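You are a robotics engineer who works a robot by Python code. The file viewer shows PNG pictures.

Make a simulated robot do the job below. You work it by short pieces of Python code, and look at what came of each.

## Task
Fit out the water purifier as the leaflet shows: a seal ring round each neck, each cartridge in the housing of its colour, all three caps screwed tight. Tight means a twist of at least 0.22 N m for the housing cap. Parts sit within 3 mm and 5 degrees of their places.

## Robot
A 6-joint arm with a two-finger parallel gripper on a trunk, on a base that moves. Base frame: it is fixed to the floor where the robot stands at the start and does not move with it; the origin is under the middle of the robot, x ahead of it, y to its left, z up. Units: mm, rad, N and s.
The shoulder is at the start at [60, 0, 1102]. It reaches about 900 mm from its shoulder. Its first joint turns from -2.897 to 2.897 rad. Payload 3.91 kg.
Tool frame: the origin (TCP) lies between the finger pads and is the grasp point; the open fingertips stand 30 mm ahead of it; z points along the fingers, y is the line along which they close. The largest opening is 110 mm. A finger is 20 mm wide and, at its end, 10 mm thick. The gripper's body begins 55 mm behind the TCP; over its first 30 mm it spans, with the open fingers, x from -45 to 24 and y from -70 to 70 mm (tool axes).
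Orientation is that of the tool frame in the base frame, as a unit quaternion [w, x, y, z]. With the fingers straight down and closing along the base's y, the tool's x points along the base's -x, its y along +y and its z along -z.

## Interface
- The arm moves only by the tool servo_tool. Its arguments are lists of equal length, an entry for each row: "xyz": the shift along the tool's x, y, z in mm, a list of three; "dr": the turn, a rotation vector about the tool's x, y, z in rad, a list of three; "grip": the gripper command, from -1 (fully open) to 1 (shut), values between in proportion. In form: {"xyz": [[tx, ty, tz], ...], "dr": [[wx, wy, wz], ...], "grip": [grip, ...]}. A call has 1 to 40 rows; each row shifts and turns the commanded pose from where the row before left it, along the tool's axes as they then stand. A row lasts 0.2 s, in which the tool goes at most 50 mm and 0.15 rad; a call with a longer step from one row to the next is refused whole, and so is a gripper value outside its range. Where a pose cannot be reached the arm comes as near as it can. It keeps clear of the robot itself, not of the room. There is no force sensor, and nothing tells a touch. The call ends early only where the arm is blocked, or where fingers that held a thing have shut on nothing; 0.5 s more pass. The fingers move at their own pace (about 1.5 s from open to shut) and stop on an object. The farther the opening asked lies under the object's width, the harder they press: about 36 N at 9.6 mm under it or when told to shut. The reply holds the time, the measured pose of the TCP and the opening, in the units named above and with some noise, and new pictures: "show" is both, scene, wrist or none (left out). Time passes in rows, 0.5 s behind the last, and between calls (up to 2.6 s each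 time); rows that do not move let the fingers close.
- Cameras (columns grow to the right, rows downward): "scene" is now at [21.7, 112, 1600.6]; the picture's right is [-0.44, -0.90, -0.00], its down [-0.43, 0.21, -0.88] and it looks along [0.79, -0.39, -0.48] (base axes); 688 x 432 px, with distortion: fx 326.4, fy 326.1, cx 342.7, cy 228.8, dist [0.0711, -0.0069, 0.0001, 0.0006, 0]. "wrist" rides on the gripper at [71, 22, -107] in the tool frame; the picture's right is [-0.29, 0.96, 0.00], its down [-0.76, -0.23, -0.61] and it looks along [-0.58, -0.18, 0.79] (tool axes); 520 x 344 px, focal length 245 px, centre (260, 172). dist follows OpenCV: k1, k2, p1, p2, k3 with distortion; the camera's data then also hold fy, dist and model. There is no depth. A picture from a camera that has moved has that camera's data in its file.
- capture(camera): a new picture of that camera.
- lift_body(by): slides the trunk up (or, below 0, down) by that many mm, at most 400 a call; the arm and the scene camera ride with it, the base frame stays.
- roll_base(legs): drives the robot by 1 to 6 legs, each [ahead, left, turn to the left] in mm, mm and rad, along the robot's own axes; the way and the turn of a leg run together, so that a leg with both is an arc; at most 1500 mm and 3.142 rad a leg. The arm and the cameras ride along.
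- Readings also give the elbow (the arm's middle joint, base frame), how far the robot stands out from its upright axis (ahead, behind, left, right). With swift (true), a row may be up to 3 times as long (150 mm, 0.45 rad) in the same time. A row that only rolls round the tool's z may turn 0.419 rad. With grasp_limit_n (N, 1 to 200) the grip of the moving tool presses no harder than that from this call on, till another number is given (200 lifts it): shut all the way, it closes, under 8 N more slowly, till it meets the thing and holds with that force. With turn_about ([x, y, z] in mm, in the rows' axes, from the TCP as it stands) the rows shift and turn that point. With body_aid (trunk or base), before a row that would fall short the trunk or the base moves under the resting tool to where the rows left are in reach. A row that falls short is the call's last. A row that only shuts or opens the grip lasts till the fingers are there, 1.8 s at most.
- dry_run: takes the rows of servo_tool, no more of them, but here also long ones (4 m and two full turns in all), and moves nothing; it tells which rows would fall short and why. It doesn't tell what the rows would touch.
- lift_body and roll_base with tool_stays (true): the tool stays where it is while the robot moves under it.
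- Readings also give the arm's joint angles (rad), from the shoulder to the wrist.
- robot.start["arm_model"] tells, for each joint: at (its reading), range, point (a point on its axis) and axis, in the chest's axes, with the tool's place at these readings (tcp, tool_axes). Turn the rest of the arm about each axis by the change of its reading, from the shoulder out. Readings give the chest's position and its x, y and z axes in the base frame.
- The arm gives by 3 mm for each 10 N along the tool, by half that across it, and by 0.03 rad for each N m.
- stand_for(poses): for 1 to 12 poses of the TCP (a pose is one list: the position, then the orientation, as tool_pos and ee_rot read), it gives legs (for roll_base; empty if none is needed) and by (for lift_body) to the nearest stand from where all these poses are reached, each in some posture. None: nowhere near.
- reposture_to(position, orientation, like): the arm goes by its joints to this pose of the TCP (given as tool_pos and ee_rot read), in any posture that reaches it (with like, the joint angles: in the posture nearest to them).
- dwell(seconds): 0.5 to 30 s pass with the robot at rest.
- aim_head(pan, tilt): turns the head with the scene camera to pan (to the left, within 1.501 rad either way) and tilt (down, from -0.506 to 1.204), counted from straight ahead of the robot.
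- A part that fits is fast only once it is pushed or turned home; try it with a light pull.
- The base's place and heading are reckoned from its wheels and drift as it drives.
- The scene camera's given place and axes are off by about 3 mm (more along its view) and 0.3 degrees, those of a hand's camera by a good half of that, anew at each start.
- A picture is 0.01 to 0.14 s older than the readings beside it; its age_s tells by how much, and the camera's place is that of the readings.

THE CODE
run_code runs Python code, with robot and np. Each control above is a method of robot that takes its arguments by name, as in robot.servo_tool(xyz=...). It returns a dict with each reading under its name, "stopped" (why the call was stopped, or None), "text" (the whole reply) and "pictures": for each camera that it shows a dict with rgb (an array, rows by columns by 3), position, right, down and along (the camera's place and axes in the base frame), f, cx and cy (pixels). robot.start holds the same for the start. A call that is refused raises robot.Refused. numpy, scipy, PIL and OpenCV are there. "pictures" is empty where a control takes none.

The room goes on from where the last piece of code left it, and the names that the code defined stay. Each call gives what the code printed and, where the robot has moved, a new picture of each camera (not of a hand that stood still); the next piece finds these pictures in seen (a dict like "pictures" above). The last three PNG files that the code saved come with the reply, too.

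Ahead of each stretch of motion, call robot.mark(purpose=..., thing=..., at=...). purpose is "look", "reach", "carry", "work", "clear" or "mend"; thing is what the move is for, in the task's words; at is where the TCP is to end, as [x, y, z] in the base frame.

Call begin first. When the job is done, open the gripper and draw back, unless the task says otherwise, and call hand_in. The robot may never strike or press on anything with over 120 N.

Request:
begin()

```text
The code runs in /workdir/runs/start0.
time: 0.0
tool_pos: [245.3, -362.9, 1183.4]
ee_rot: [0.0, -0.001, 1.0, 0.0]
gripper_width: 110.3
joint angles: [1.098, 0.293, 0.0, 1.396, 0.0, 1.452, -1.098]
elbow: [96.7, -67.8, 1460.4]
trunk travel left (down, up): [-542.0, 48.0]
robot x, y, heading: [2.8, -3.4, -0.002]
stands out: [297.0, 296.0, 296.0, 432.0]
chest position: [-0.4, 0.5, 1100.6]
chest axes: [[1.0, 0.0, -0.0001], [0.0, 1.0, 0.0003], [0.0001, -0.0003, 1.0]]
head pan, tilt: [-0.461, 0.496]
at 0 s; pictures: scene, wrist
```

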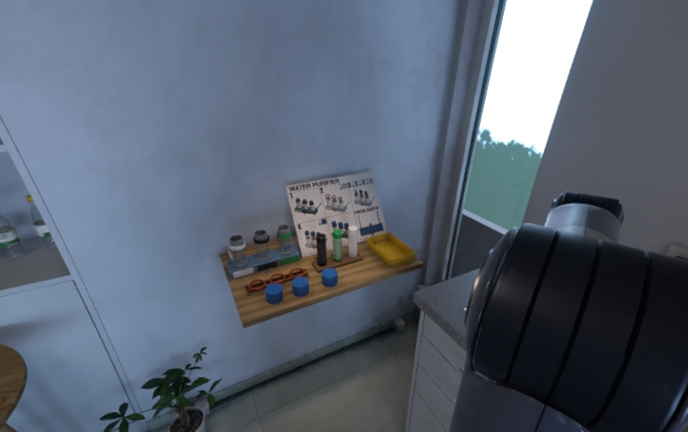

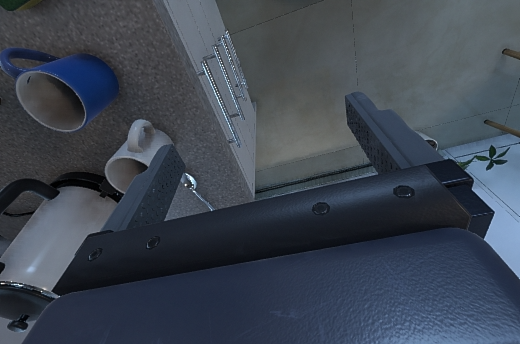

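```python
import pprint
s=robot.start
for k,v in s.items():
    if k!='pictures':
        print(k, v)
for k,v in s['pictures'].items():
    print(k,{a:b for a,b in v.items() if a!='rgb'})
from PIL import Image
import cv2
def crop(p,x0,y0,x1,y1,k,name):
    im=p['rgb'] if isinstance(p,dict) else p
    c=np.clip(im[y0:y1,x0:x1],0,255).astype(np.uint8)
    c=cv2.resize(c,None,fx=k,fy=k,interpolation=cv2.INTER_CUBIC)
    Image.fromarray(c).save(name)
crop(s['pictures']['scene'],205,160,440,335,5,'a.png')
```

```text
stopped None
text time: 0.0
tool_pos: [245.3, -362.9, 1183.4]
ee_rot: [0.0, -0.001, 1.0, 0.0]
gripper_width: 110.3
joint angles: [1.098, 0.293, 0.0, 1.396, 0.0, 1.452, -1.098]
elbow: [96.7, -67.8, 1460.4]
trunk travel left (down, up): [-542.0, 48.0]
robot x, y, heading: [2.8, -3.4, -0.002]
stands out: [297.0, 296.0, 296.0, 432.0]
chest position: [-0.4, 0.5, 1100.6]
chest axes: [[1.0, 0.0, -0.0001], [0.0, 1.0, 0.0003], [0.0001, -0.0003, 1.0]]
head pan, tilt: [-0.461, 0.496]
time 0.0
tool_pos [245.3, -362.9, 1183.4]
ee_rot [0.0, -0.001, 1.0, 0.0]
gripper_width 110.3
joint angles [1.098, 0.293, 0.0, 1.396, 0.0, 1.452, -1.098]
elbow [96.7, -67.8, 1460.4]
trunk travel left (down, up) [-542.0, 48.0]
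robot x, y, heading [2.8, -3.4, -0.002]
stands out [297.0, 296.0, 296.0, 432.0]
chest position [-0.4, 0.5, 1100.6]
chest axes [[1.0, 0.0, -0.0001], [0.0, 1.0, 0.0003], [0.0001, -0.0003, 1.0]]
head pan, tilt [-0.461, 0.496]
arm_model {'at': [1.09746, 0.29304, 0.0, 1.39696, 0.0, 1.45159, -1.09746], 'range': [[-2.86234, 2.86234], [-1.46608, 2.05949], [0.0, 0.0], [0.03491, 2.6529], [-2.86234, 2.86234], [-2.00713, 2.00713], [-3.00197, 3.00197]], 'point': [[59.9, 0.2, -165.5], [59.9, 0.3, 0.2], [74.3, -27.8, 104.7], [94.7, -67.7, 357.3], [141.8, -159.5, 314.8], [245.2, -361.5, 287.7], [245.2, -361.5, 217.7]], 'axis': [[0.0001, -0.0003, -1.0], [0.8901, 0.4558, -0.0001], [0.0, 0.0, 0.0], [0.8901, 0.4558, -0.0001], [0.4526, -0.8838, -0.1187], [0.8901, 0.4558, -0.0001], [0.0, -0.0002, -1.0]], 'slides': [False, False, False, False, False, False, False], 'tcp': [245.2, -361.5, 82.7], 'tool_axes': [[-1.0, 0.0, 0.0], [0.0, 1.0, -0.0002], [0.0, -0.0002, -1.0]]}
scene {'position': array([  21.7,  112. , 1600.6]), 'right': array([-4.443e-01, -8.959e-01, -2.000e-04]), 'down': array([-0.4262,  0.2116, -0.8795]), 'along': array([ 0.788 , -0.3907, -0.4759]), 'f': 326.4, 'cx': 342.7, 'cy': 228.8, 'fy': 326.1, 'dist': array([ 0.0711, -0.0069,  0.0001,  0.0006,  0.    ]), 'model': 'radial', 'age_s': 0.042}
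wrist {'position': array([ 173.3, -341.2, 1292.1]), 'right': array([0.2909, 0.9568, 0.0012]), 'down': array([ 0.7596, -0.2317,  0.6077]), 'along': array([ 0.5817, -0.1759, -0.7942]), 'f': 245.0, 'cx': 260.0, 'cy': 172.0, 'age_s': 0.017}
at 0 s; pictures: a.png
```

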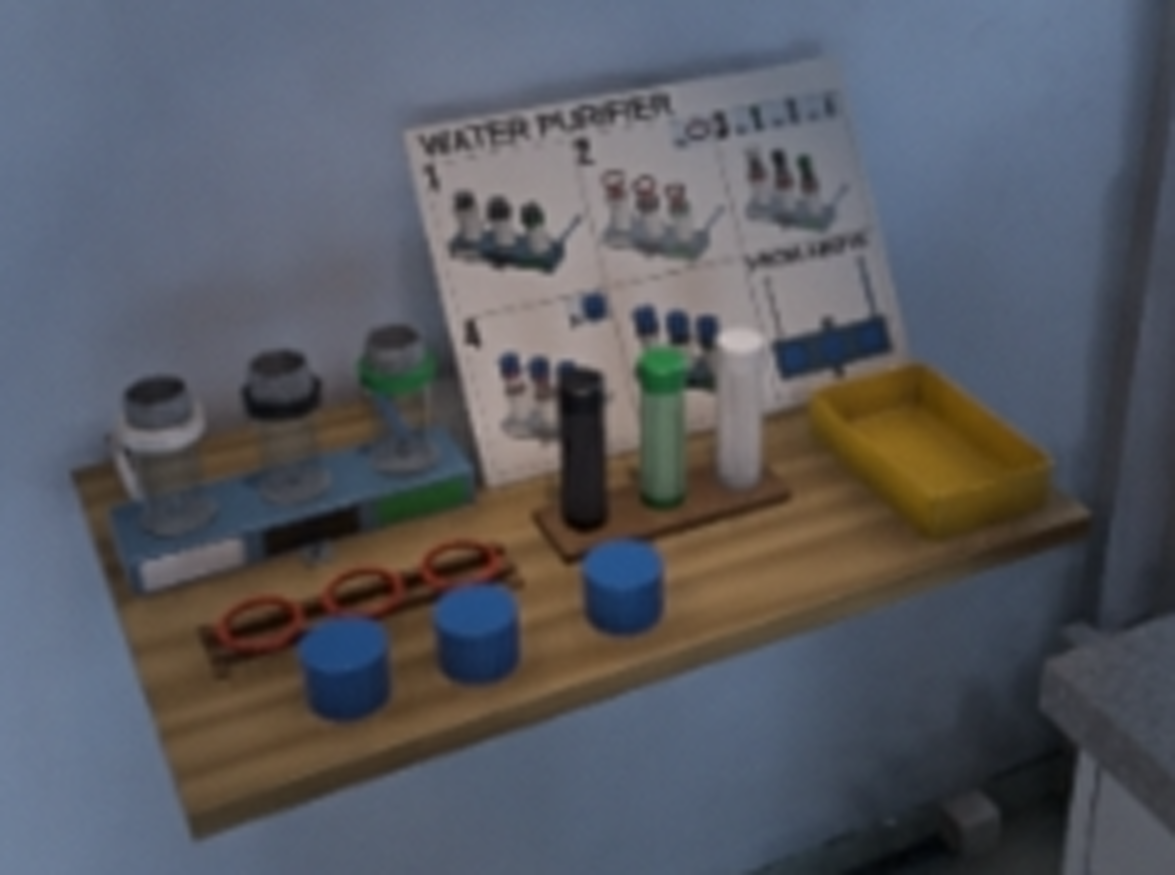

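```python
from scipy.spatial.transform import Rotation as Rot
np.set_printoptions(precision=3,suppress=True,linewidth=150)
def K_of(p):
    return np.array([[p['f'],0,p['cx']],[0,p.get('fy',p['f']),p['cy']],[0,0,1.]]), np.array(p.get('dist',np.zeros(5)),float)
def Rc(p): return np.stack([p['right'],p['down'],p['along']],1)
def ray(p,u,v):
    K,d=K_of(p)
    x=cv2.undistortPoints(np.array([[[u,v]]],float),K,d)[0,0]
    r=Rc(p)@np.array([x[0],x[1],1.]); return r/np.linalg.norm(r)
def onz(p,u,v,z):
    r=ray(p,u,v); return p['position']+r*(z-p['position'][2])/r[2]
def proj(p,P):
    P=np.atleast_2d(np.array(P,float)); K,d=K_of(p)
    X=(P-p['position'])@Rc(p)
    return cv2.projectPoints(X,np.zeros(3),np.zeros(3),K,d)[0][:,0,:]
def tri(obs):
    A=np.zeros((3,3));b=np.zeros(3)
    for p,u,v in obs:
        r=ray(p,u,v);M=np.eye(3)-np.outer(r,r);A+=M;b+=M@p['position']
    P=np.linalg.solve(A,b)
    return P,[np.round(proj(p,P)[0]-[u,v],1) for p,u,v in obs]
S0=s['pictures']['scene'];W0=s['pictures']['wrist']
im=(255*(S0['rgb']/255.)**0.6).astype(np.uint8)
crop(im,0,0,688,432,2,'a.png')
im=(255*(W0['rgb']/255.)**0.6).astype(np.uint8)
crop(im,0,0,520,344,2,'b.png')
for uv in [(225,400),(300,366),(390,331),(410,322)]: print('floor',onz(S0,*uv,0))
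for z in (700,750,800,850,900):
    print(z,[onz(S0,*uv,z)[:2].round() for uv in [(219.5,254),(242.5,322),(423,262),(414,292)]])
```

```text
floor [1277.202  168.393    0.   ]
floor [1293.734 -243.95     0.   ]
floor [1285.84  -857.068    0.   ]
floor [ 1294.299 -1022.186     0.   ]
700 [array([1550.,   46.]), array([1020.,   39.]), array([1036., -826.]), array([ 872., -648.])]
750 [array([1465.,   50.]), array([964.,  43.]), array([ 979., -774.]), array([ 825., -606.])]
800 [array([1380.,   54.]), array([909.,  47.]), array([ 923., -722.]), array([ 778., -563.])]
850 [array([1295.,   57.]), array([853.,  51.]), array([ 867., -670.]), array([ 731., -521.])]
900 [array([1210.,   61.]), array([798.,  55.]), array([ 810., -618.]), array([ 683., -479.])]
at 0 s; pictures: a.png, b.png
```

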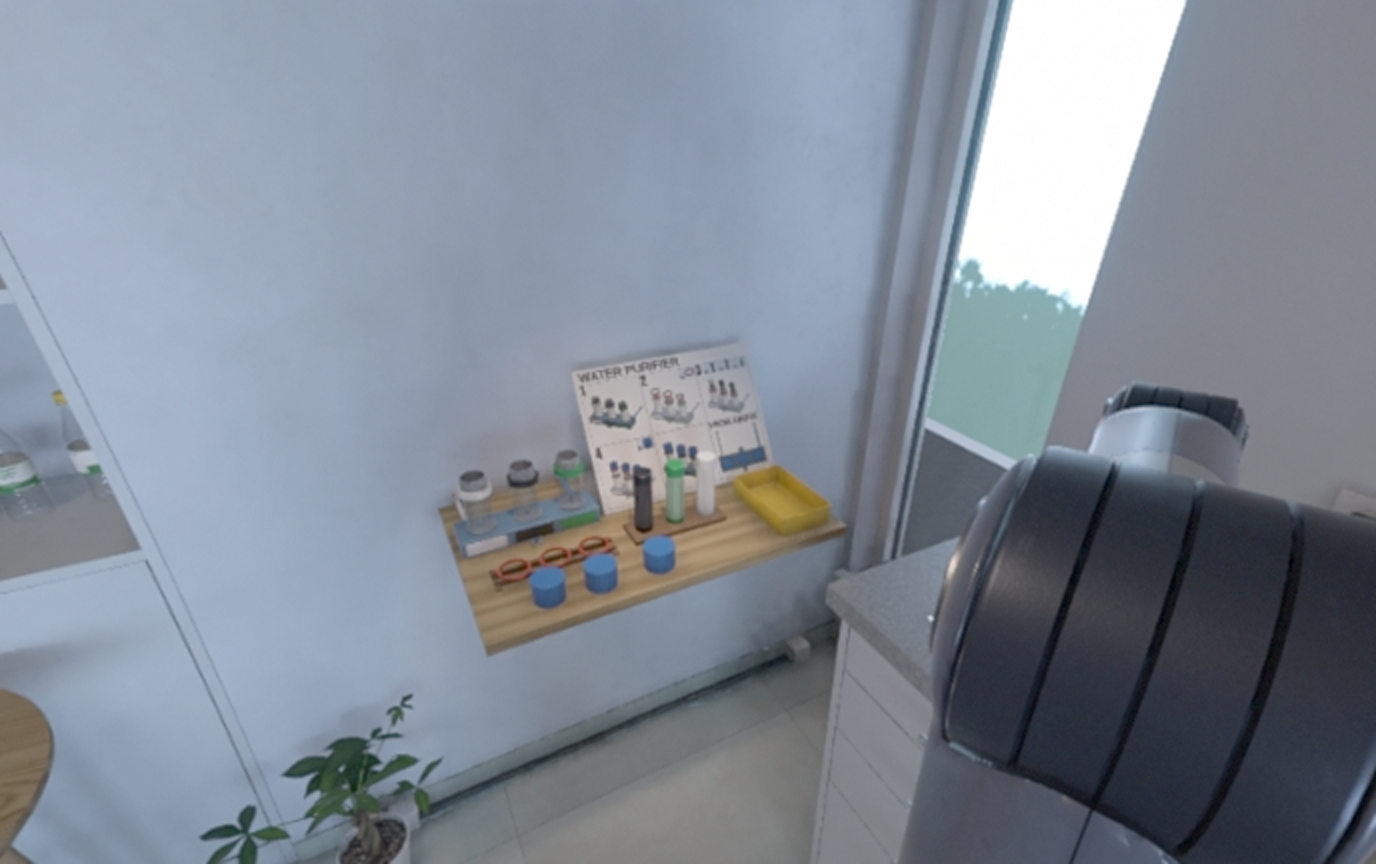

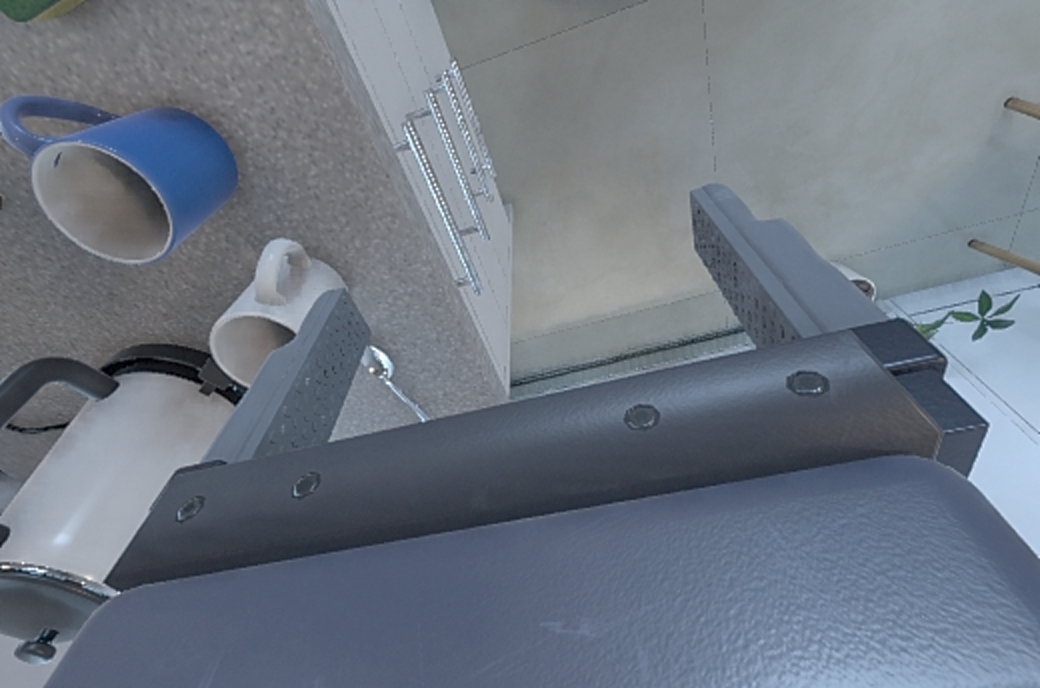

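```python
print('counter foot',onz(W0,255,102,0),onz(W0,217,0,0))
for z in (850,880,900,920):
    print(z,'edge',onz(W0,155,0,z),onz(W0,249,198,z),'kettle',onz(W0,75,185,z),'mug',onz(W0,150,150,z),'scene corner',onz(S0,414,292,z))
print('kettle top',onz(W0,18,325,1120))
print('pot',onz(S0,187,425,200), 'leaf',onz(S0,220,380,450))
for n,uv in dict(h1=(241,263),h2=(263.5,256),h3=(285,250),c1=(322,263),c3=(353,256),cap1=(274,299),cap3=(330,282),r1=(257,286),r3=(298,274)).items():
    print(n,onz(S0,*uv,880 if n[0]=='h' else 855))
```

```text
counter foot [ 652.217 -513.72     0.   ] [ 170.521 -532.908    0.   ]
850 edge [ 145.702 -494.423  850.   ] [ 566.624 -488.683  850.   ] kettle [ 406.471 -868.963  850.   ] mug [ 372.606 -645.549  850.   ] scene corner [ 730.606 -521.195  850.   ]
880 edge [ 147.575 -484.026  880.   ] [ 539.934 -478.675  880.   ] kettle [ 390.649 -833.15   880.   ] mug [ 359.082 -624.897  880.   ] scene corner [ 702.272 -495.888  880.   ]
900 edge [ 148.823 -477.094  900.   ] [ 522.14  -472.003  900.   ] kettle [ 380.1   -809.275  900.   ] mug [ 350.066 -611.128  900.   ] scene corner [ 683.383 -479.016  900.   ]
920 edge [ 150.072 -470.163  920.   ] [ 504.347 -465.331  920.   ] kettle [ 369.552 -785.4    920.   ] mug [ 341.049 -597.36   920.   ] scene corner [ 664.494 -462.144  920.   ]
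kettle top [ 491.412 -864.961 1120.   ]
pot [1080.016  317.497  200.   ] leaf [1019.402  157.484  450.   ]
h1 [1140.682   -4.136  880.   ]
h2 [1150.695  -93.649  880.   ]
h3 [1155.833 -184.061  880.   ]
c1 [1034.374 -297.221  855.   ]
c3 [1024.211 -432.805  855.   ]
cap1 [908.497 -65.359 855.   ]
cap3 [ 907.943 -275.13   855.   ]
r1 [1005.007  -30.349  855.   ]
r3 [1007.294 -186.312  855.   ]
at 0 s; pictures: none, as the robot has not moved
```

```python
robot.mark(purpose="reach",thing="water purifier parts on the shelf",at=[785,-473,1183])
r=robot.roll_base(legs=[[540,-110,0]])
print(r['text']); S1=r['pictures']['scene']
r=robot.aim_head(pan=-0.3,tilt=0.87)
print(r['text']); S2=r['pictures']['scene']
```

```text
time: 3.3
tool_pos: [795.6, -466.1, 1185.2]
ee_rot: [0.0, -0.005, 1.0, 0.0]
gripper_width: 110.3
joint angles: [1.098, 0.293, 0.0, 1.396, 0.0, 1.452, -1.098]
elbow: [643.5, -173.3, 1459.7]
trunk travel left (down, up): [-542.0, 48.0]
robot x, y, heading: [547.6, -103.3, 0.005]
stands out: [297.0, 296.0, 296.0, 432.0]
chest position: [547.3, -106.9, 1102.6]
chest axes: [[1.0, 0.0086, 0.0001], [-0.0086, 1.0, 0.0002], [-0.0001, -0.0002, 1.0]]
head pan, tilt: [-0.461, 0.496]
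time: 4.5
tool_pos: [795.7, -466.2, 1185.1]
ee_rot: [0.0, -0.005, 1.0, 0.0]
gripper_width: 110.3
joint angles: [1.098, 0.293, 0.0, 1.396, 0.0, 1.452, -1.098]
elbow: [643.5, -173.3, 1459.7]
trunk travel left (down, up): [-542.0, 48.0]
robot x, y, heading: [547.4, -103.3, 0.005]
stands out: [297.0, 296.0, 296.0, 432.0]
chest position: [547.3, -107.0, 1102.6]
chest axes: [[1.0, 0.0085, -0.0001], [-0.0085, 1.0, 0.0003], [0.0001, -0.0003, 1.0]]
head pan, tilt: [-0.302, 0.869]
at 5 s; pictures: scene, wrist
```

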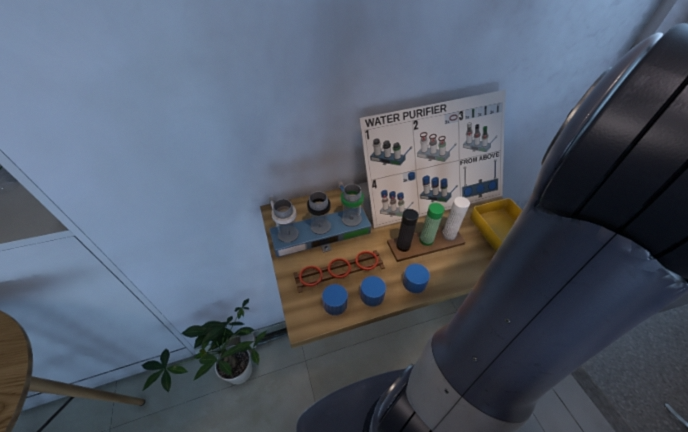

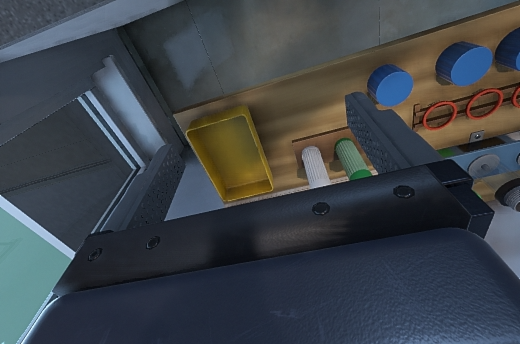

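```python
def avg(cam,n=8):
    ps=[]
    for i in range(n):
        r=robot.capture(camera=cam); ps.append(r['pictures'][cam])
    p=dict(ps[0]); p['rgb']=np.mean([q['rgb'].astype(float) for q in ps],0)
    for k in ('position','right','down','along'): p[k]=np.mean([q[k] for q in ps],0)
    U,_,Vt=np.linalg.svd(Rc(p)); M=U@Vt
    p['right'],p['down'],p['along']=M[:,0],M[:,1],M[:,2]
    p['sd']=np.std([q['position'] for q in ps],0),np.std([q['along'] for q in ps],0)
    p['last']={k:v for k,v in r.items() if k!='pictures'}
    return p
S2=avg('scene');W2=avg('wrist')
print(S2['sd'],W2['sd'],S2['position'],W2['last'])
def gam(p,g=0.7): return 255*(np.clip(p['rgb'],0,255)/255.)**g
crop(gam(S2),355,85,515,235,7,'a.png')
crop(gam(S2),255,170,480,330,6,'b.png')
crop(gam(W2),280,10,520,220,5,'c.png')
```

```text
(array([0., 0., 0.]), array([0., 0., 0.])) (array([0., 0., 0.]), array([0., 0., 0.])) [ 560.1   22.9 1568.9] {'stopped': None, 'text': 'taken', 'taken': ''}
at 5 s; pictures: a.png, b.png, c.png
```

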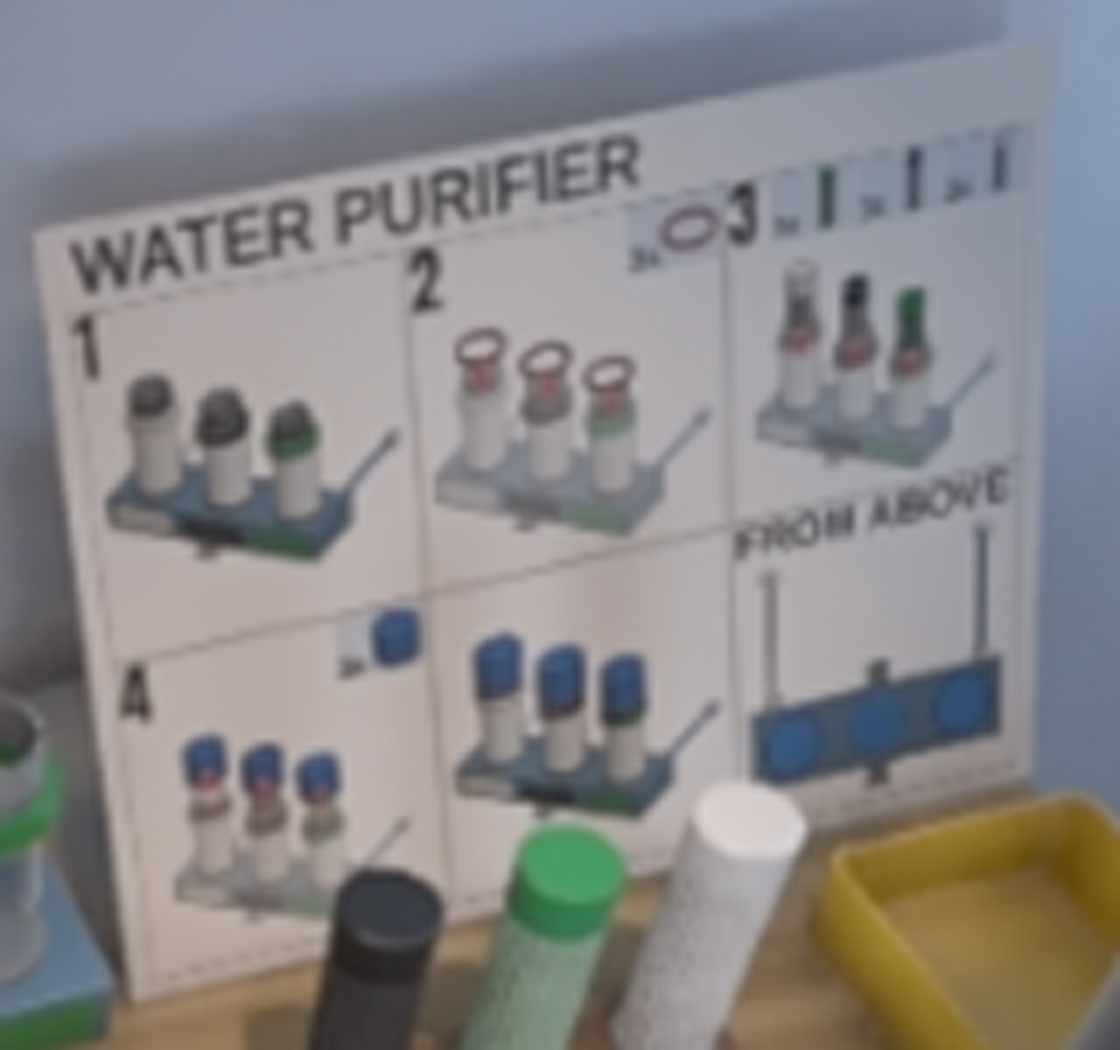

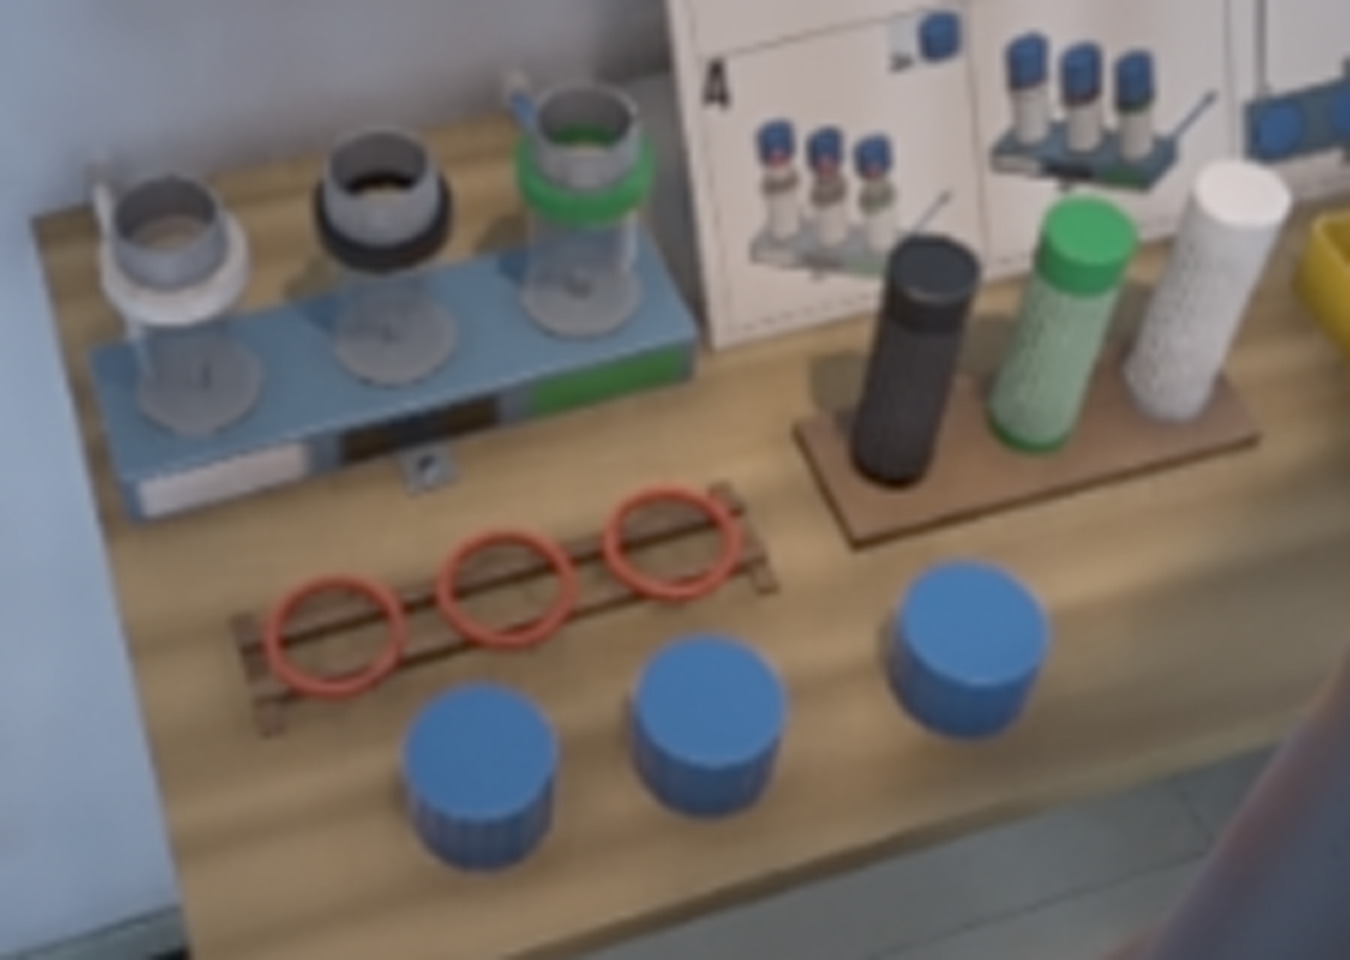

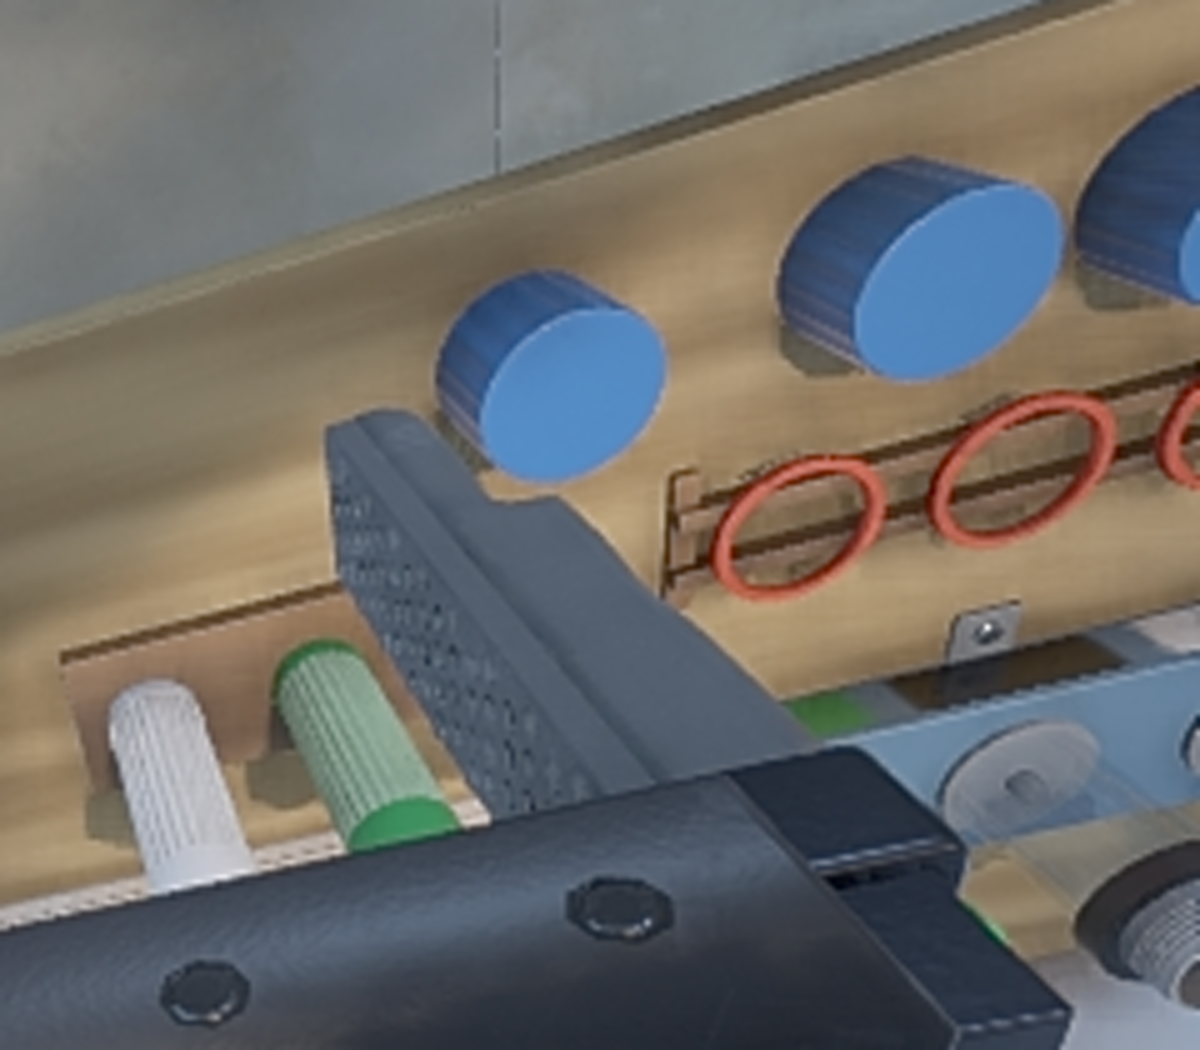

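```python
def cp(x0,y0,k): return lambda x,y:((x+.5)/k-.5+x0,(y+.5)/k-.5+y0)
a=cp(255,170,6);b=cp(280,10,5);c=cp(205,160,5)
pts={'cap3':[(S2,*a(973,624)),(W2,*b(574,395)),(S0,*c(624,566))],
'cap2':[(S2,*a(710,700)),(W2,*b(958,280)),(S0,*c(477,611))],
'cap1':[(S2,*a(480,753)),None,(S0,*c(344,644))],
'ring3':[(S2,*a(671,542)),(W2,*b(799,528)),(S0,*c(465,564))],
'ring2':[(S2,*a(506,588)),(W2,*b(1022,470)),(S0,*c(364,593))],
'ring1':[(S2,*a(334,636)),None,(S0,*c(260,622))],
'screw':[(S2,*a(429,467)),(W2,*b(987,630)),(S0,*c(318,551))],
'h2bot':[(S2,*a(395,338)),(W2,*b(1022,781)),(S0,*c(295,480))],
'board':[(S2,*a(1260,432)),(W2,*b(63,664)),(S0,*c(791,490))],
'h1':[(S2,*a(168,213)),None,(S0,*c(157,391))],
'h2':[(S2,*a(382,164)),None,(S0,*c(281,364))],
'h3':[(S2,*a(587,117)),None,(S0,*c(395,339))],
'black':[(S2,*a(933,269)),None,(S0,*c(581,381))],
'green':[(S2,*a(1090,229)),None,(S0,*c(663,360))],
'white':[(S2,*a(1241,192)),None,(S0,*c(741,341))],
}
for n,o in pts.items():
    if o[1]: print(n,'SW',*tri(o[:2]))
    print(n,'SS',*tri([o[0],o[2]]))
```

```text
cap3 SW [ 917.874 -273.105  890.749] [array([0.5, 1.2]), array([0.4, 1.8])]
cap3 SS [ 925.756 -279.332  882.387] [array([ 0.8, -0.2]), array([-0.5,  0.2])]
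cap2 SW [ 914.838 -159.515  890.133] [array([0.5, 1.5]), array([0.4, 2.3])]
cap2 SS [ 922.123 -163.533  883.78 ] [array([ 0.8, -0.2]), array([-0.6,  0.2])]
cap1 SS [923.384 -68.735 888.115] [array([ 0.8, -0.1]), array([-0.6,  0.1])]
ring3 SW [1008.316 -177.699  862.1  ] [array([0.3, 1.3]), array([0.3, 1.8])]
ring3 SS [1016.025 -183.918  856.098] [array([ 1.4, -0.3]), array([-1. ,  0.3])]
ring2 SW [1006.966 -102.302  861.238] [array([0.3, 1.2]), array([0.3, 1.7])]
ring2 SS [1012.079 -105.41   858.744] [array([ 0.9, -0.1]), array([-0.6,  0.2])]
ring1 SS [1007.415  -28.358  862.656] [array([ 0.8, -0.1]), array([-0.6,  0.1])]
screw SW [1087.502  -88.998  848.905] [array([0.2, 1.4]), array([0.3, 1.9])]
screw SS [1089.833  -91.184  851.829] [array([ 0.8, -0.1]), array([-0.5,  0.1])]
h2bot SW [1139.423  -87.641  884.069] [array([0.1, 0.9]), array([0.2, 1.3])]
h2bot SS [1136.675  -89.365  890.873] [array([ 0.8, -0.1]), array([-0.6,  0.1])]
board SW [ 991.705 -455.439  857.459] [array([0.5, 1.4]), array([0.5, 1.9])]
board SS [1001.578 -464.774  849.565] [array([ 0.8, -0.3]), array([-0.4,  0.3])]
h1 SS [1142.302   -0.383  992.548] [array([0.9, 0. ]), array([-0.6,  0. ])]
h2 SS [1149.158  -92.601  988.751] [array([ 1.1, -0.1]), array([-0.7,  0.1])]
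h3 SS [1156.176 -185.358  984.871] [array([ 0.8, -0.2]), array([-0.5,  0.2])]
black SS [1033.386 -293.841  980.987] [array([ 0.8, -0.3]), array([-0.5,  0.3])]
green SS [1035.714 -364.844  980.719] [array([ 0.8, -0.3]), array([-0.4,  0.3])]
white SS [1037.942 -435.39   979.601] [array([ 0.7, -0.4]), array([-0.4,  0.3])]
at 5 s; pictures: none, as the robot has not moved
```

```python
from scipy.spatial.transform import Slerp
def q2R(q): return Rot.from_quat([q[1],q[2],q[3],q[0]]).as_matrix()
def Rdown(a):
    # a: clockwise (seen from above) turn from the pose with tool x = -x
    return np.diag([-1.,1,-1])@Rot.from_rotvec([0,0,a]).as_matrix()
ST={}
def upd(r):
    ST['p']=np.array(r['tool_pos'],float);ST['R']=q2R(r['ee_rot']);ST['w']=r['gripper_width'];ST['q']=np.array(r['joint angles']);ST['r']=r
upd(r); ST['g']=-1.
def g_of(w): return float(np.clip(1-w/55.,-1,1))
def rows_from(poses,p0,R0):
    xyz=[];dr=[]
    for p,R in poses:
        xyz.append((R0.T@(p-p0)).tolist());dr.append(Rot.from_matrix(R0.T@R).as_rotvec().tolist());p0,R0=p,R
    return xyz,dr
def rounded(pts,rad):
    pts=[np.array(p,float) for p in pts];out=[pts[0]]
    for i in range(1,len(pts)-1):
        a_,b_,c_=pts[i-1:i+2];la=np.linalg.norm(a_-b_);lc=np.linalg.norm(c_-b_)
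        A=b_+(a_-b_)*min(rad/la,.5);C=b_+(c_-b_)*min(rad/lc,.5)
        for t in np.linspace(0,1,15): out.append((1-t)**2*A+2*t*(1-t)*b_+t*t*C)
    out.append(pts[-1]);out=np.array(out)
    return out,np.r_[0,np.cumsum(np.linalg.norm(np.diff(out,axis=0),axis=1))]
def plan(pts,R=None,w=None,v=42,om=0.135,rad=40,rs=(0,1),gs=(0,1),p0=None,R0=None):
    p0=ST['p'] if p0 is None else p0; R0=ST['R'] if R0 is None else R0
    R=R0 if R is None else R
    P,sl=rounded([p0]+list(pts),rad);L=sl[-1]
    rv=Rot.from_matrix(R0.T@R).as_rotvec();ang=np.linalg.norm(rv)/(rs[1]-rs[0])
    for n in range(1,200):
        i=np.arange(n);wt=np.minimum(1,np.minimum((i+1)/2.5,(n-i)/3.));wt/=wt.sum()
        if wt.max()*L<=v and wt.max()*ang<=om: break
    f=np.cumsum(wt);poses=[];gr=[];g0=ST['g'];g1=g0 if w is None else g_of(w)
    for t in f:
        p=np.array([np.interp(t*L,sl,P[:,k]) for k in range(3)])
        poses.append((p,R0@Rot.from_rotvec(rv*np.clip((t-rs[0])/(rs[1]-rs[0]),0,1)).as_matrix()))
        gr.append(float(g1 if t>=gs[0] else g0))
    xyz,dr=rows_from(poses,p0,R0)
    return dict(xyz=xyz,dr=dr,grip=gr),poses
def report(r,tgt=None,R=None):
    e=Rot.from_matrix(ST['R']@R.T).as_rotvec() if R is not None else None
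    print('t',r['time'],'p',ST['p'],'err',None if tgt is None else ST['p']-tgt,'rerr',e,'w',ST['w'],'q',ST['q'],'chest',r['chest position'],'stop',r['stopped'])
def go(pts,R=None,w=None,extra={},**k):
    rows,poses=plan(pts,R,w,**k)
    r=robot.servo_tool(**rows,**extra);upd(r);ST['g']=rows['grip'][-1];ST['cp'],ST['cR']=poses[-1]
    report(r,*poses[-1]);return r
V={}
def snap(name,n=4):
    p=avg('wrist',n);p['tp']=ST['p'].copy();p['tR']=ST['R'].copy();p['w']=ST['w'];p['q']=ST['q'].copy();V[name]=p
    print(name,'cam in tool',ST['R'].T@(p['position']-ST['p']),ST['R'].T@p['along'])
    return p
snap('w2')
Rg=Rdown(np.pi/2)
robot.mark(purpose="reach",thing="seal ring",at=[1006,-27,884])
go([[935,-215,1140]],Rdown(1.0),w=80)
snap('w3')
crop(gam(V['w3']),0,0,520,260,2.5,'a.png')
```

```text
w2 cam in tool [  71.1     20.312 -106.7  ] [-0.579 -0.177  0.796]
t 7.0 p [ 935.9 -215.5 1140.1] err [ 0.9 -0.5  0.1] rerr [-0.003 -0.001 -0.002] w 79.9 q [ 0.33   0.166  0.     1.684 -0.002  1.292  0.681] chest [547.6, -106.4, 1102.6] stop None
w3 cam in tool [  71.086   20.656 -107.01 ] [-0.581 -0.178  0.794]
at 7 s; pictures: scene, wrist, a.png
```

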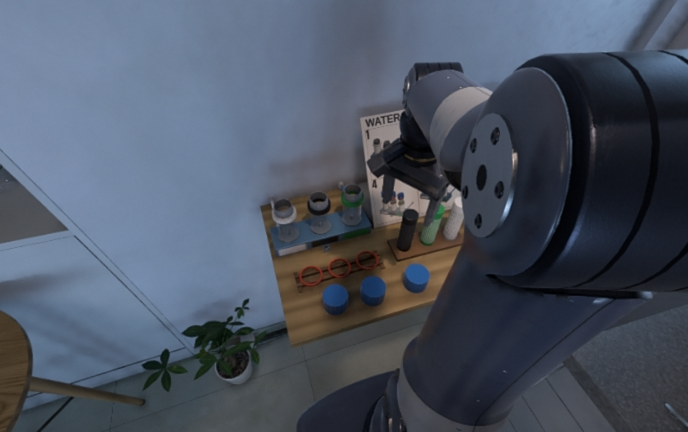

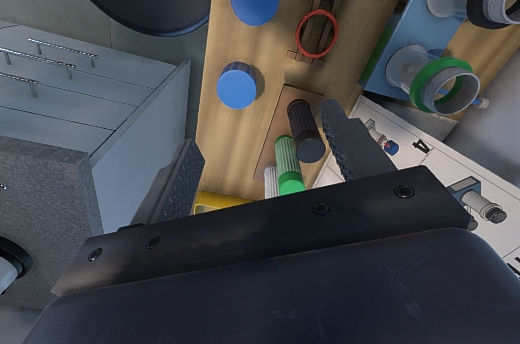

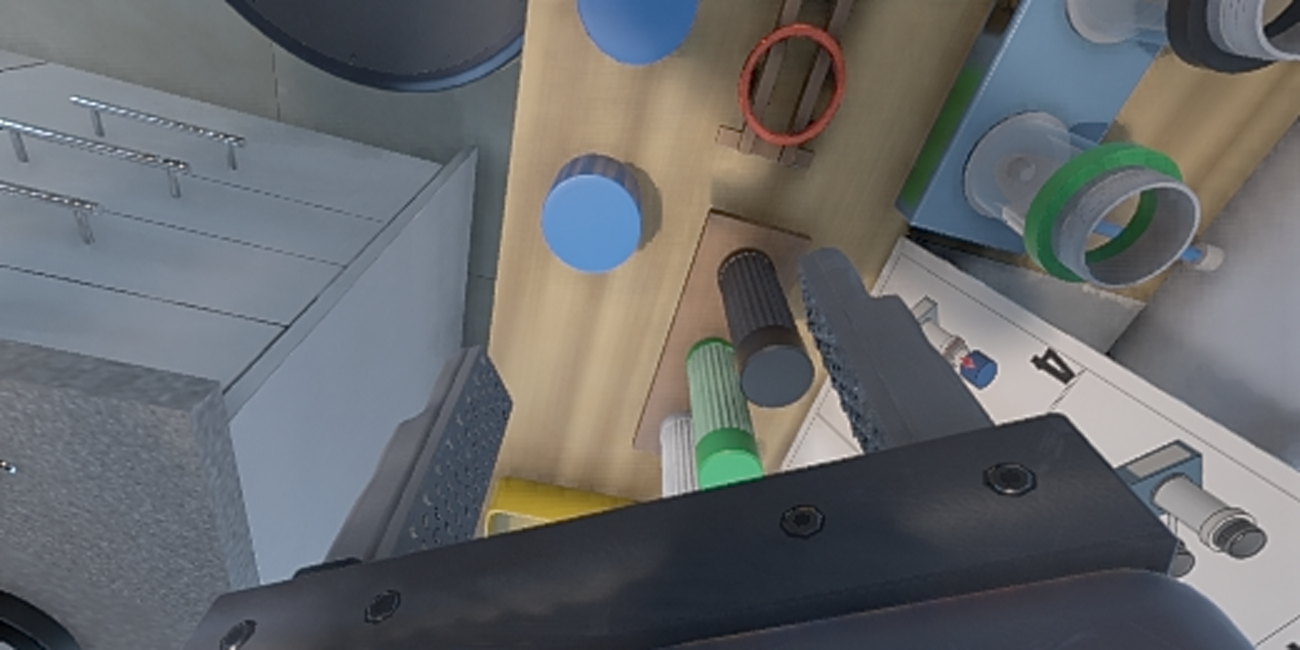

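```python
go([[1003,-32,1050]],Rg)
snap('w4')
crop(gam(V['w4']),0,0,520,260,2.5,'a.png')
```

```text
t 9.2 p [1004.1  -31.7 1050.1] err [1.1 0.3 0.1] rerr [ 0.001  0.001 -0.003] w 79.9 q [-0.175  0.428  0.     1.653  0.005  1.059  1.754] chest [548.9, -105.4, 1103.1] stop None
w4 cam in tool [  70.013   21.45  -107.532] [-0.58  -0.177  0.795]
at 9 s; pictures: scene, wrist, a.png
```

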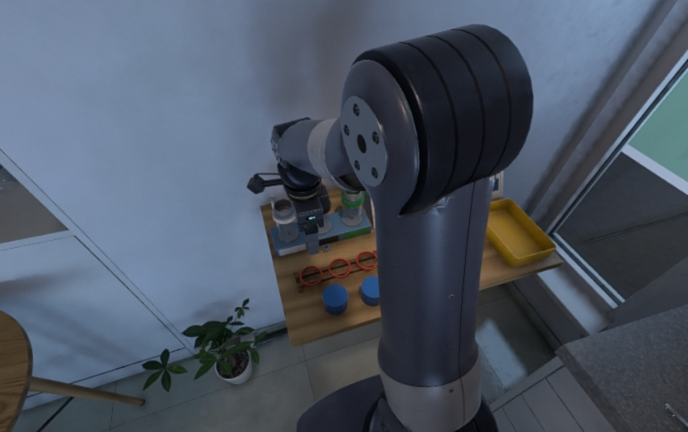

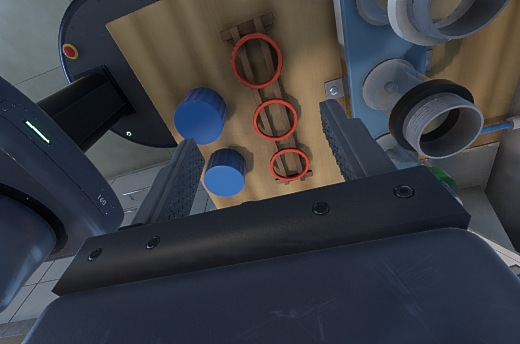

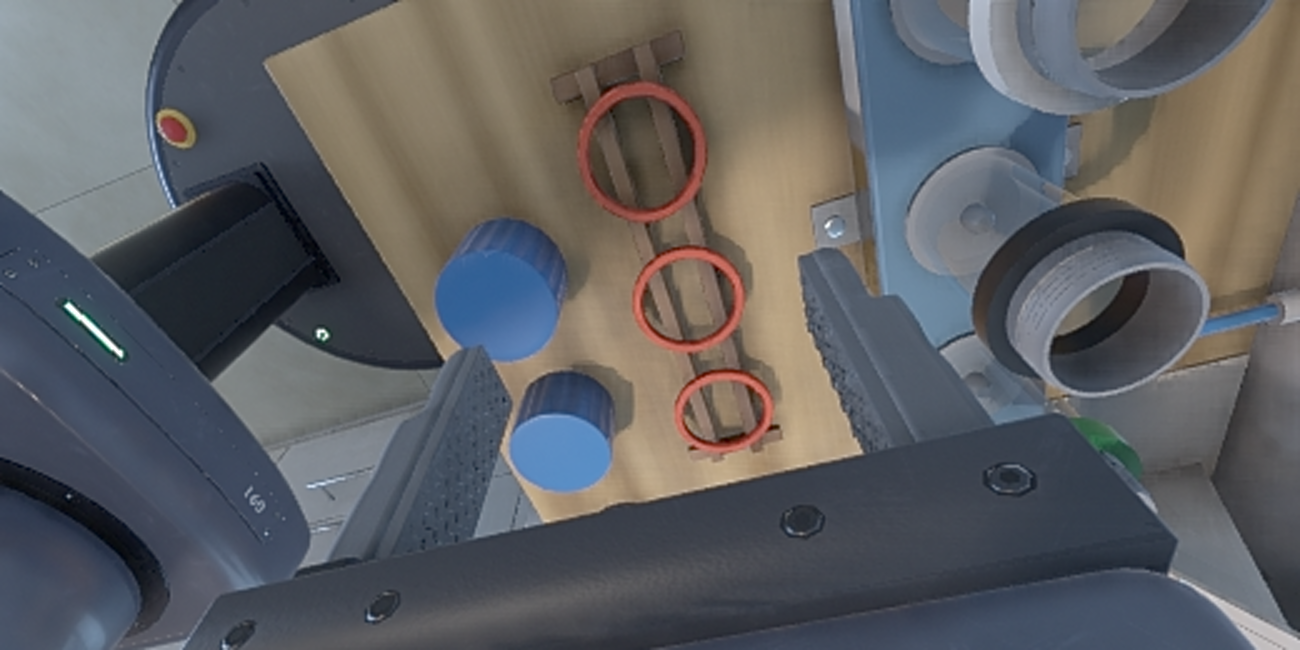

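```python
from scipy.ndimage import map_coordinates, gaussian_filter1d
from scipy.optimize import least_squares
V['s2']=S2
def circ(c,r,th): return np.array(c)+r*np.stack([np.cos(th),np.sin(th),0*th],1)
def samp(im,uv):
    return np.stack([map_coordinates(im[...,k].astype(float),[uv[...,1],uv[...,0]],order=1,mode='nearest') for k in range(3)],-1)
def normals(p,c,r,th):
    uv=proj(p,circ(c,r,th));t=proj(p,circ(c,r,th+.01))-uv;t/=np.linalg.norm(t,axis=1)[:,None]
    n=np.stack([t[:,1],-t[:,0]],1);sg=np.sign(np.sum(n*(uv-proj(p,c)),1));return uv,n*sg[:,None]
def inside(p,uv,m=3):
    H,W=p['rgb'].shape[:2];return (uv[...,0]>m)&(uv[...,0]<W-1-m)&(uv[...,1]>m)&(uv[...,1]<H-1-m)
def ringpts(p,c,r,sr=6,n=72):
    th=np.linspace(0,2*np.pi,n,endpoint=False);uv,nn=normals(p,c,r,th);t=np.arange(-sr,sr+.01,.1);out=[];ws=[]
    for u,d in zip(uv,nn):
        if not inside(p,u): continue
        s_=samp(p['rgb'],u+t[:,None]*d);red=s_[:,0]-1.55*s_[:,1]+0.45*s_[:,2]
        if red.max()<25: continue
        m=red>red.max()*.45
        if m[0] or m[-1]: continue
        i=np.where(m)[0];out.append(u+d*(t[i[0]]+t[i[-1]])/2);ws.append(t[i[-1]]-t[i[0]])
    return np.array(out),np.array(ws)
def edgepts(p,c,r,sr=3,th=None,sign=0,mn=4):
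    th=np.linspace(0,2*np.pi,72,endpoint=False) if th is None else th
    uv,nn=normals(p,c,r,th);t=np.arange(-sr-1.5,sr+1.51,.1);out=[]
    for u,d in zip(uv,nn):
        if not inside(p,u): continue
        s_=samp(p['rgb'],u+t[:,None]*d);g=gaussian_filter1d(s_,5,axis=0,order=1)*10
        g=np.linalg.norm(g,axis=1) if sign==0 else sign*g.sum(1)/1.73
        g=g[15:-15];i=g.argmax()
        if g[i]<mn or i==0 or i==len(g)-1: continue
        out.append(u+d*t[15+i])
    return np.array(out)
def rays(p,uv):
    K,d=K_of(p);x=cv2.undistortPoints(np.array(uv,float).reshape(-1,1,2),K,d)[:,0]
    return np.c_[x,np.ones(len(x))]@Rc(p).T
def onzs(p,uv,z):
    r=rays(p,uv);return p['position']+r*((z-p['position'][2])/r[:,2])[:,None]
def cres(p,uv,c,r):
    P=onzs(p,uv,c[2]);th=np.arctan2(P[:,1]-c[1],P[:,0]-c[0]);u,n=normals(p,c,r,th)
    return np.sum((uv-u)*n,1)
def fit1(p,uv,c,r,fix='z'):
    if fix=='z':
        f=lambda x:cres(p,uv,[x[0],x[1],c[2]],x[2]);o=least_squares(f,[c[0],c[1],r],loss='soft_l1',f_scale=.3)
        return np.array([o.x[0],o.x[1],c[2]]),o.x[2],np.median(abs(o.fun))
    f=lambda x:cres(p,uv,x,r);o=least_squares(f,c,loss='soft_l1',f_scale=.3);return o.x,r,np.median(abs(o.fun))
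def show(p,name,circs=[],pts=[],box=None,k=3,g=0.7):
    H,W=p['rgb'].shape[:2];x0,y0,x1,y1=box or (0,0,W,H)
    im=cv2.resize(gam(p,g)[y0:y1,x0:x1].astype(np.uint8),None,fx=k,fy=k,interpolation=cv2.INTER_CUBIC)
    T=lambda uv:((np.array(uv)-[x0,y0]+.5)*k-.5)
    for c_,r_ in circs:
        for u in T(proj(p,circ(c_,r_,np.linspace(0,2*np.pi,60)))): cv2.circle(im,tuple(int(round(z)) for z in u),1,(255,255,0),-1)
    for uv in pts:
        if len(uv):
            for u in T(uv): cv2.circle(im,tuple(int(round(z)) for z in u),1,(255,0,255),-1)
    Image.fromarray(im).save(name)
d=cp(0,0,2.5)
OB={};C={}
def addring(n,v,c,r=28.5,sr=8):
    p=V[v]
    for it in range(3):
        uv,ws=ringpts(p,c,r,sr);c,r,e=fit1(p,uv,c,r)
    OB[n,v]=uv;C.setdefault(n,(c,r));print(n,v,c,round(r,2),round(e,2),len(uv),'w',np.median(ws)*((c-p['position'])@p['along'])/p['f'])
def addedge(n,v,c,r,srs=(4,2.5,1.5),**k):
    p=V[v]
    for sr in srs:
        uv=edgepts(p,c,r,sr,**k);c,r,e=fit1(p,uv,c,r)
    uv=uv[abs(cres(p,uv,c,r))<.6]
    OB[n,v]=uv;C.setdefault(n,(c,r));print(n,v,c,round(r,2),round(e,2),len(uv))
for n,v,uv in [('ring1','s2',a(334,636)),('ring2','s2',a(506,588)),('ring3','s2',a(671,542)),('ring2','w2',b(1022,470)),('ring3','w2',b(799,528)),('ring3','w3',d(792,84)),('ring1','w4',d(642,151)),('ring2','w4',d(689,298)),('ring3','w4',d(724,410))]:
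    addring(n,v,onz(V[v],*uv,861),sr=5)
for n,v,uv in [('cap1','s2',a(480,753)),('cap2','s2',a(710,700)),('cap3','s2',a(973,624)),('cap2','w2',b(958,280)),('cap3','w2',b(574,395)),('cap3','w3',d(591,222)),('cap1','w4',d(497,306)),('cap2','w4',d(561,452))]:
    addedge(n,v,onz(V[v],*uv,890),29.5)
for v,f in (('w3','a.png'),('w4','b.png')): show(V[v],f,pts=[OB[k] for k in OB if k[1]==v],box=(150,0,520,220),k=4)
```

```text
ring1 s2 [1009.898  -27.135  861.   ] 26.36 0.1 72 w 10.90694951939698
ring2 s2 [1012.077 -103.007  861.   ] 26.54 0.05 72 w 10.85255689651287
ring3 s2 [1014.075 -178.92   861.   ] 26.43 0.1 72 w 11.313570221332713
ring2 w2 [1004.128 -103.682  861.   ] 26.36 0.1 72 w 8.023571102426326
ring3 w2 [1005.968 -178.468  861.   ] 26.34 0.1 72 w 7.896185028376365
ring3 w3 [1004.439 -177.296  861.   ] 26.77 0.11 72 w 6.174379631174752
ring1 w4 [1000.666  -26.263  861.   ] 26.8 0.14 72 w 5.557996002726659
ring2 w4 [1002.274 -101.903  861.   ] 26.75 0.05 72 w 5.770945490257811
ring3 w4 [1003.857 -177.117  861.   ] 26.69 0.05 72 w 6.39791252355053
cap1 s2 [923.66  -66.421 890.   ] 29.31 0.1 71
cap2 s2 [ 919.08  -159.801  890.   ] 29.19 0.1 70
cap3 s2 [ 922.294 -274.365  890.   ] 29.11 0.1 72
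cap2 w2 [ 912.822 -160.797  890.   ] 28.84 0.1 70
cap3 w2 [ 915.739 -274.275  890.   ] 28.76 0.11 70
cap3 w3 [ 913.987 -272.516  890.   ] 28.73 0.1 72
cap1 w4 [916.186 -64.85  890.   ] 28.92 0.23 55
cap2 w4 [ 910.917 -157.446  890.   ] 28.77 0.17 58
at 9 s; pictures: a.png, b.png
```

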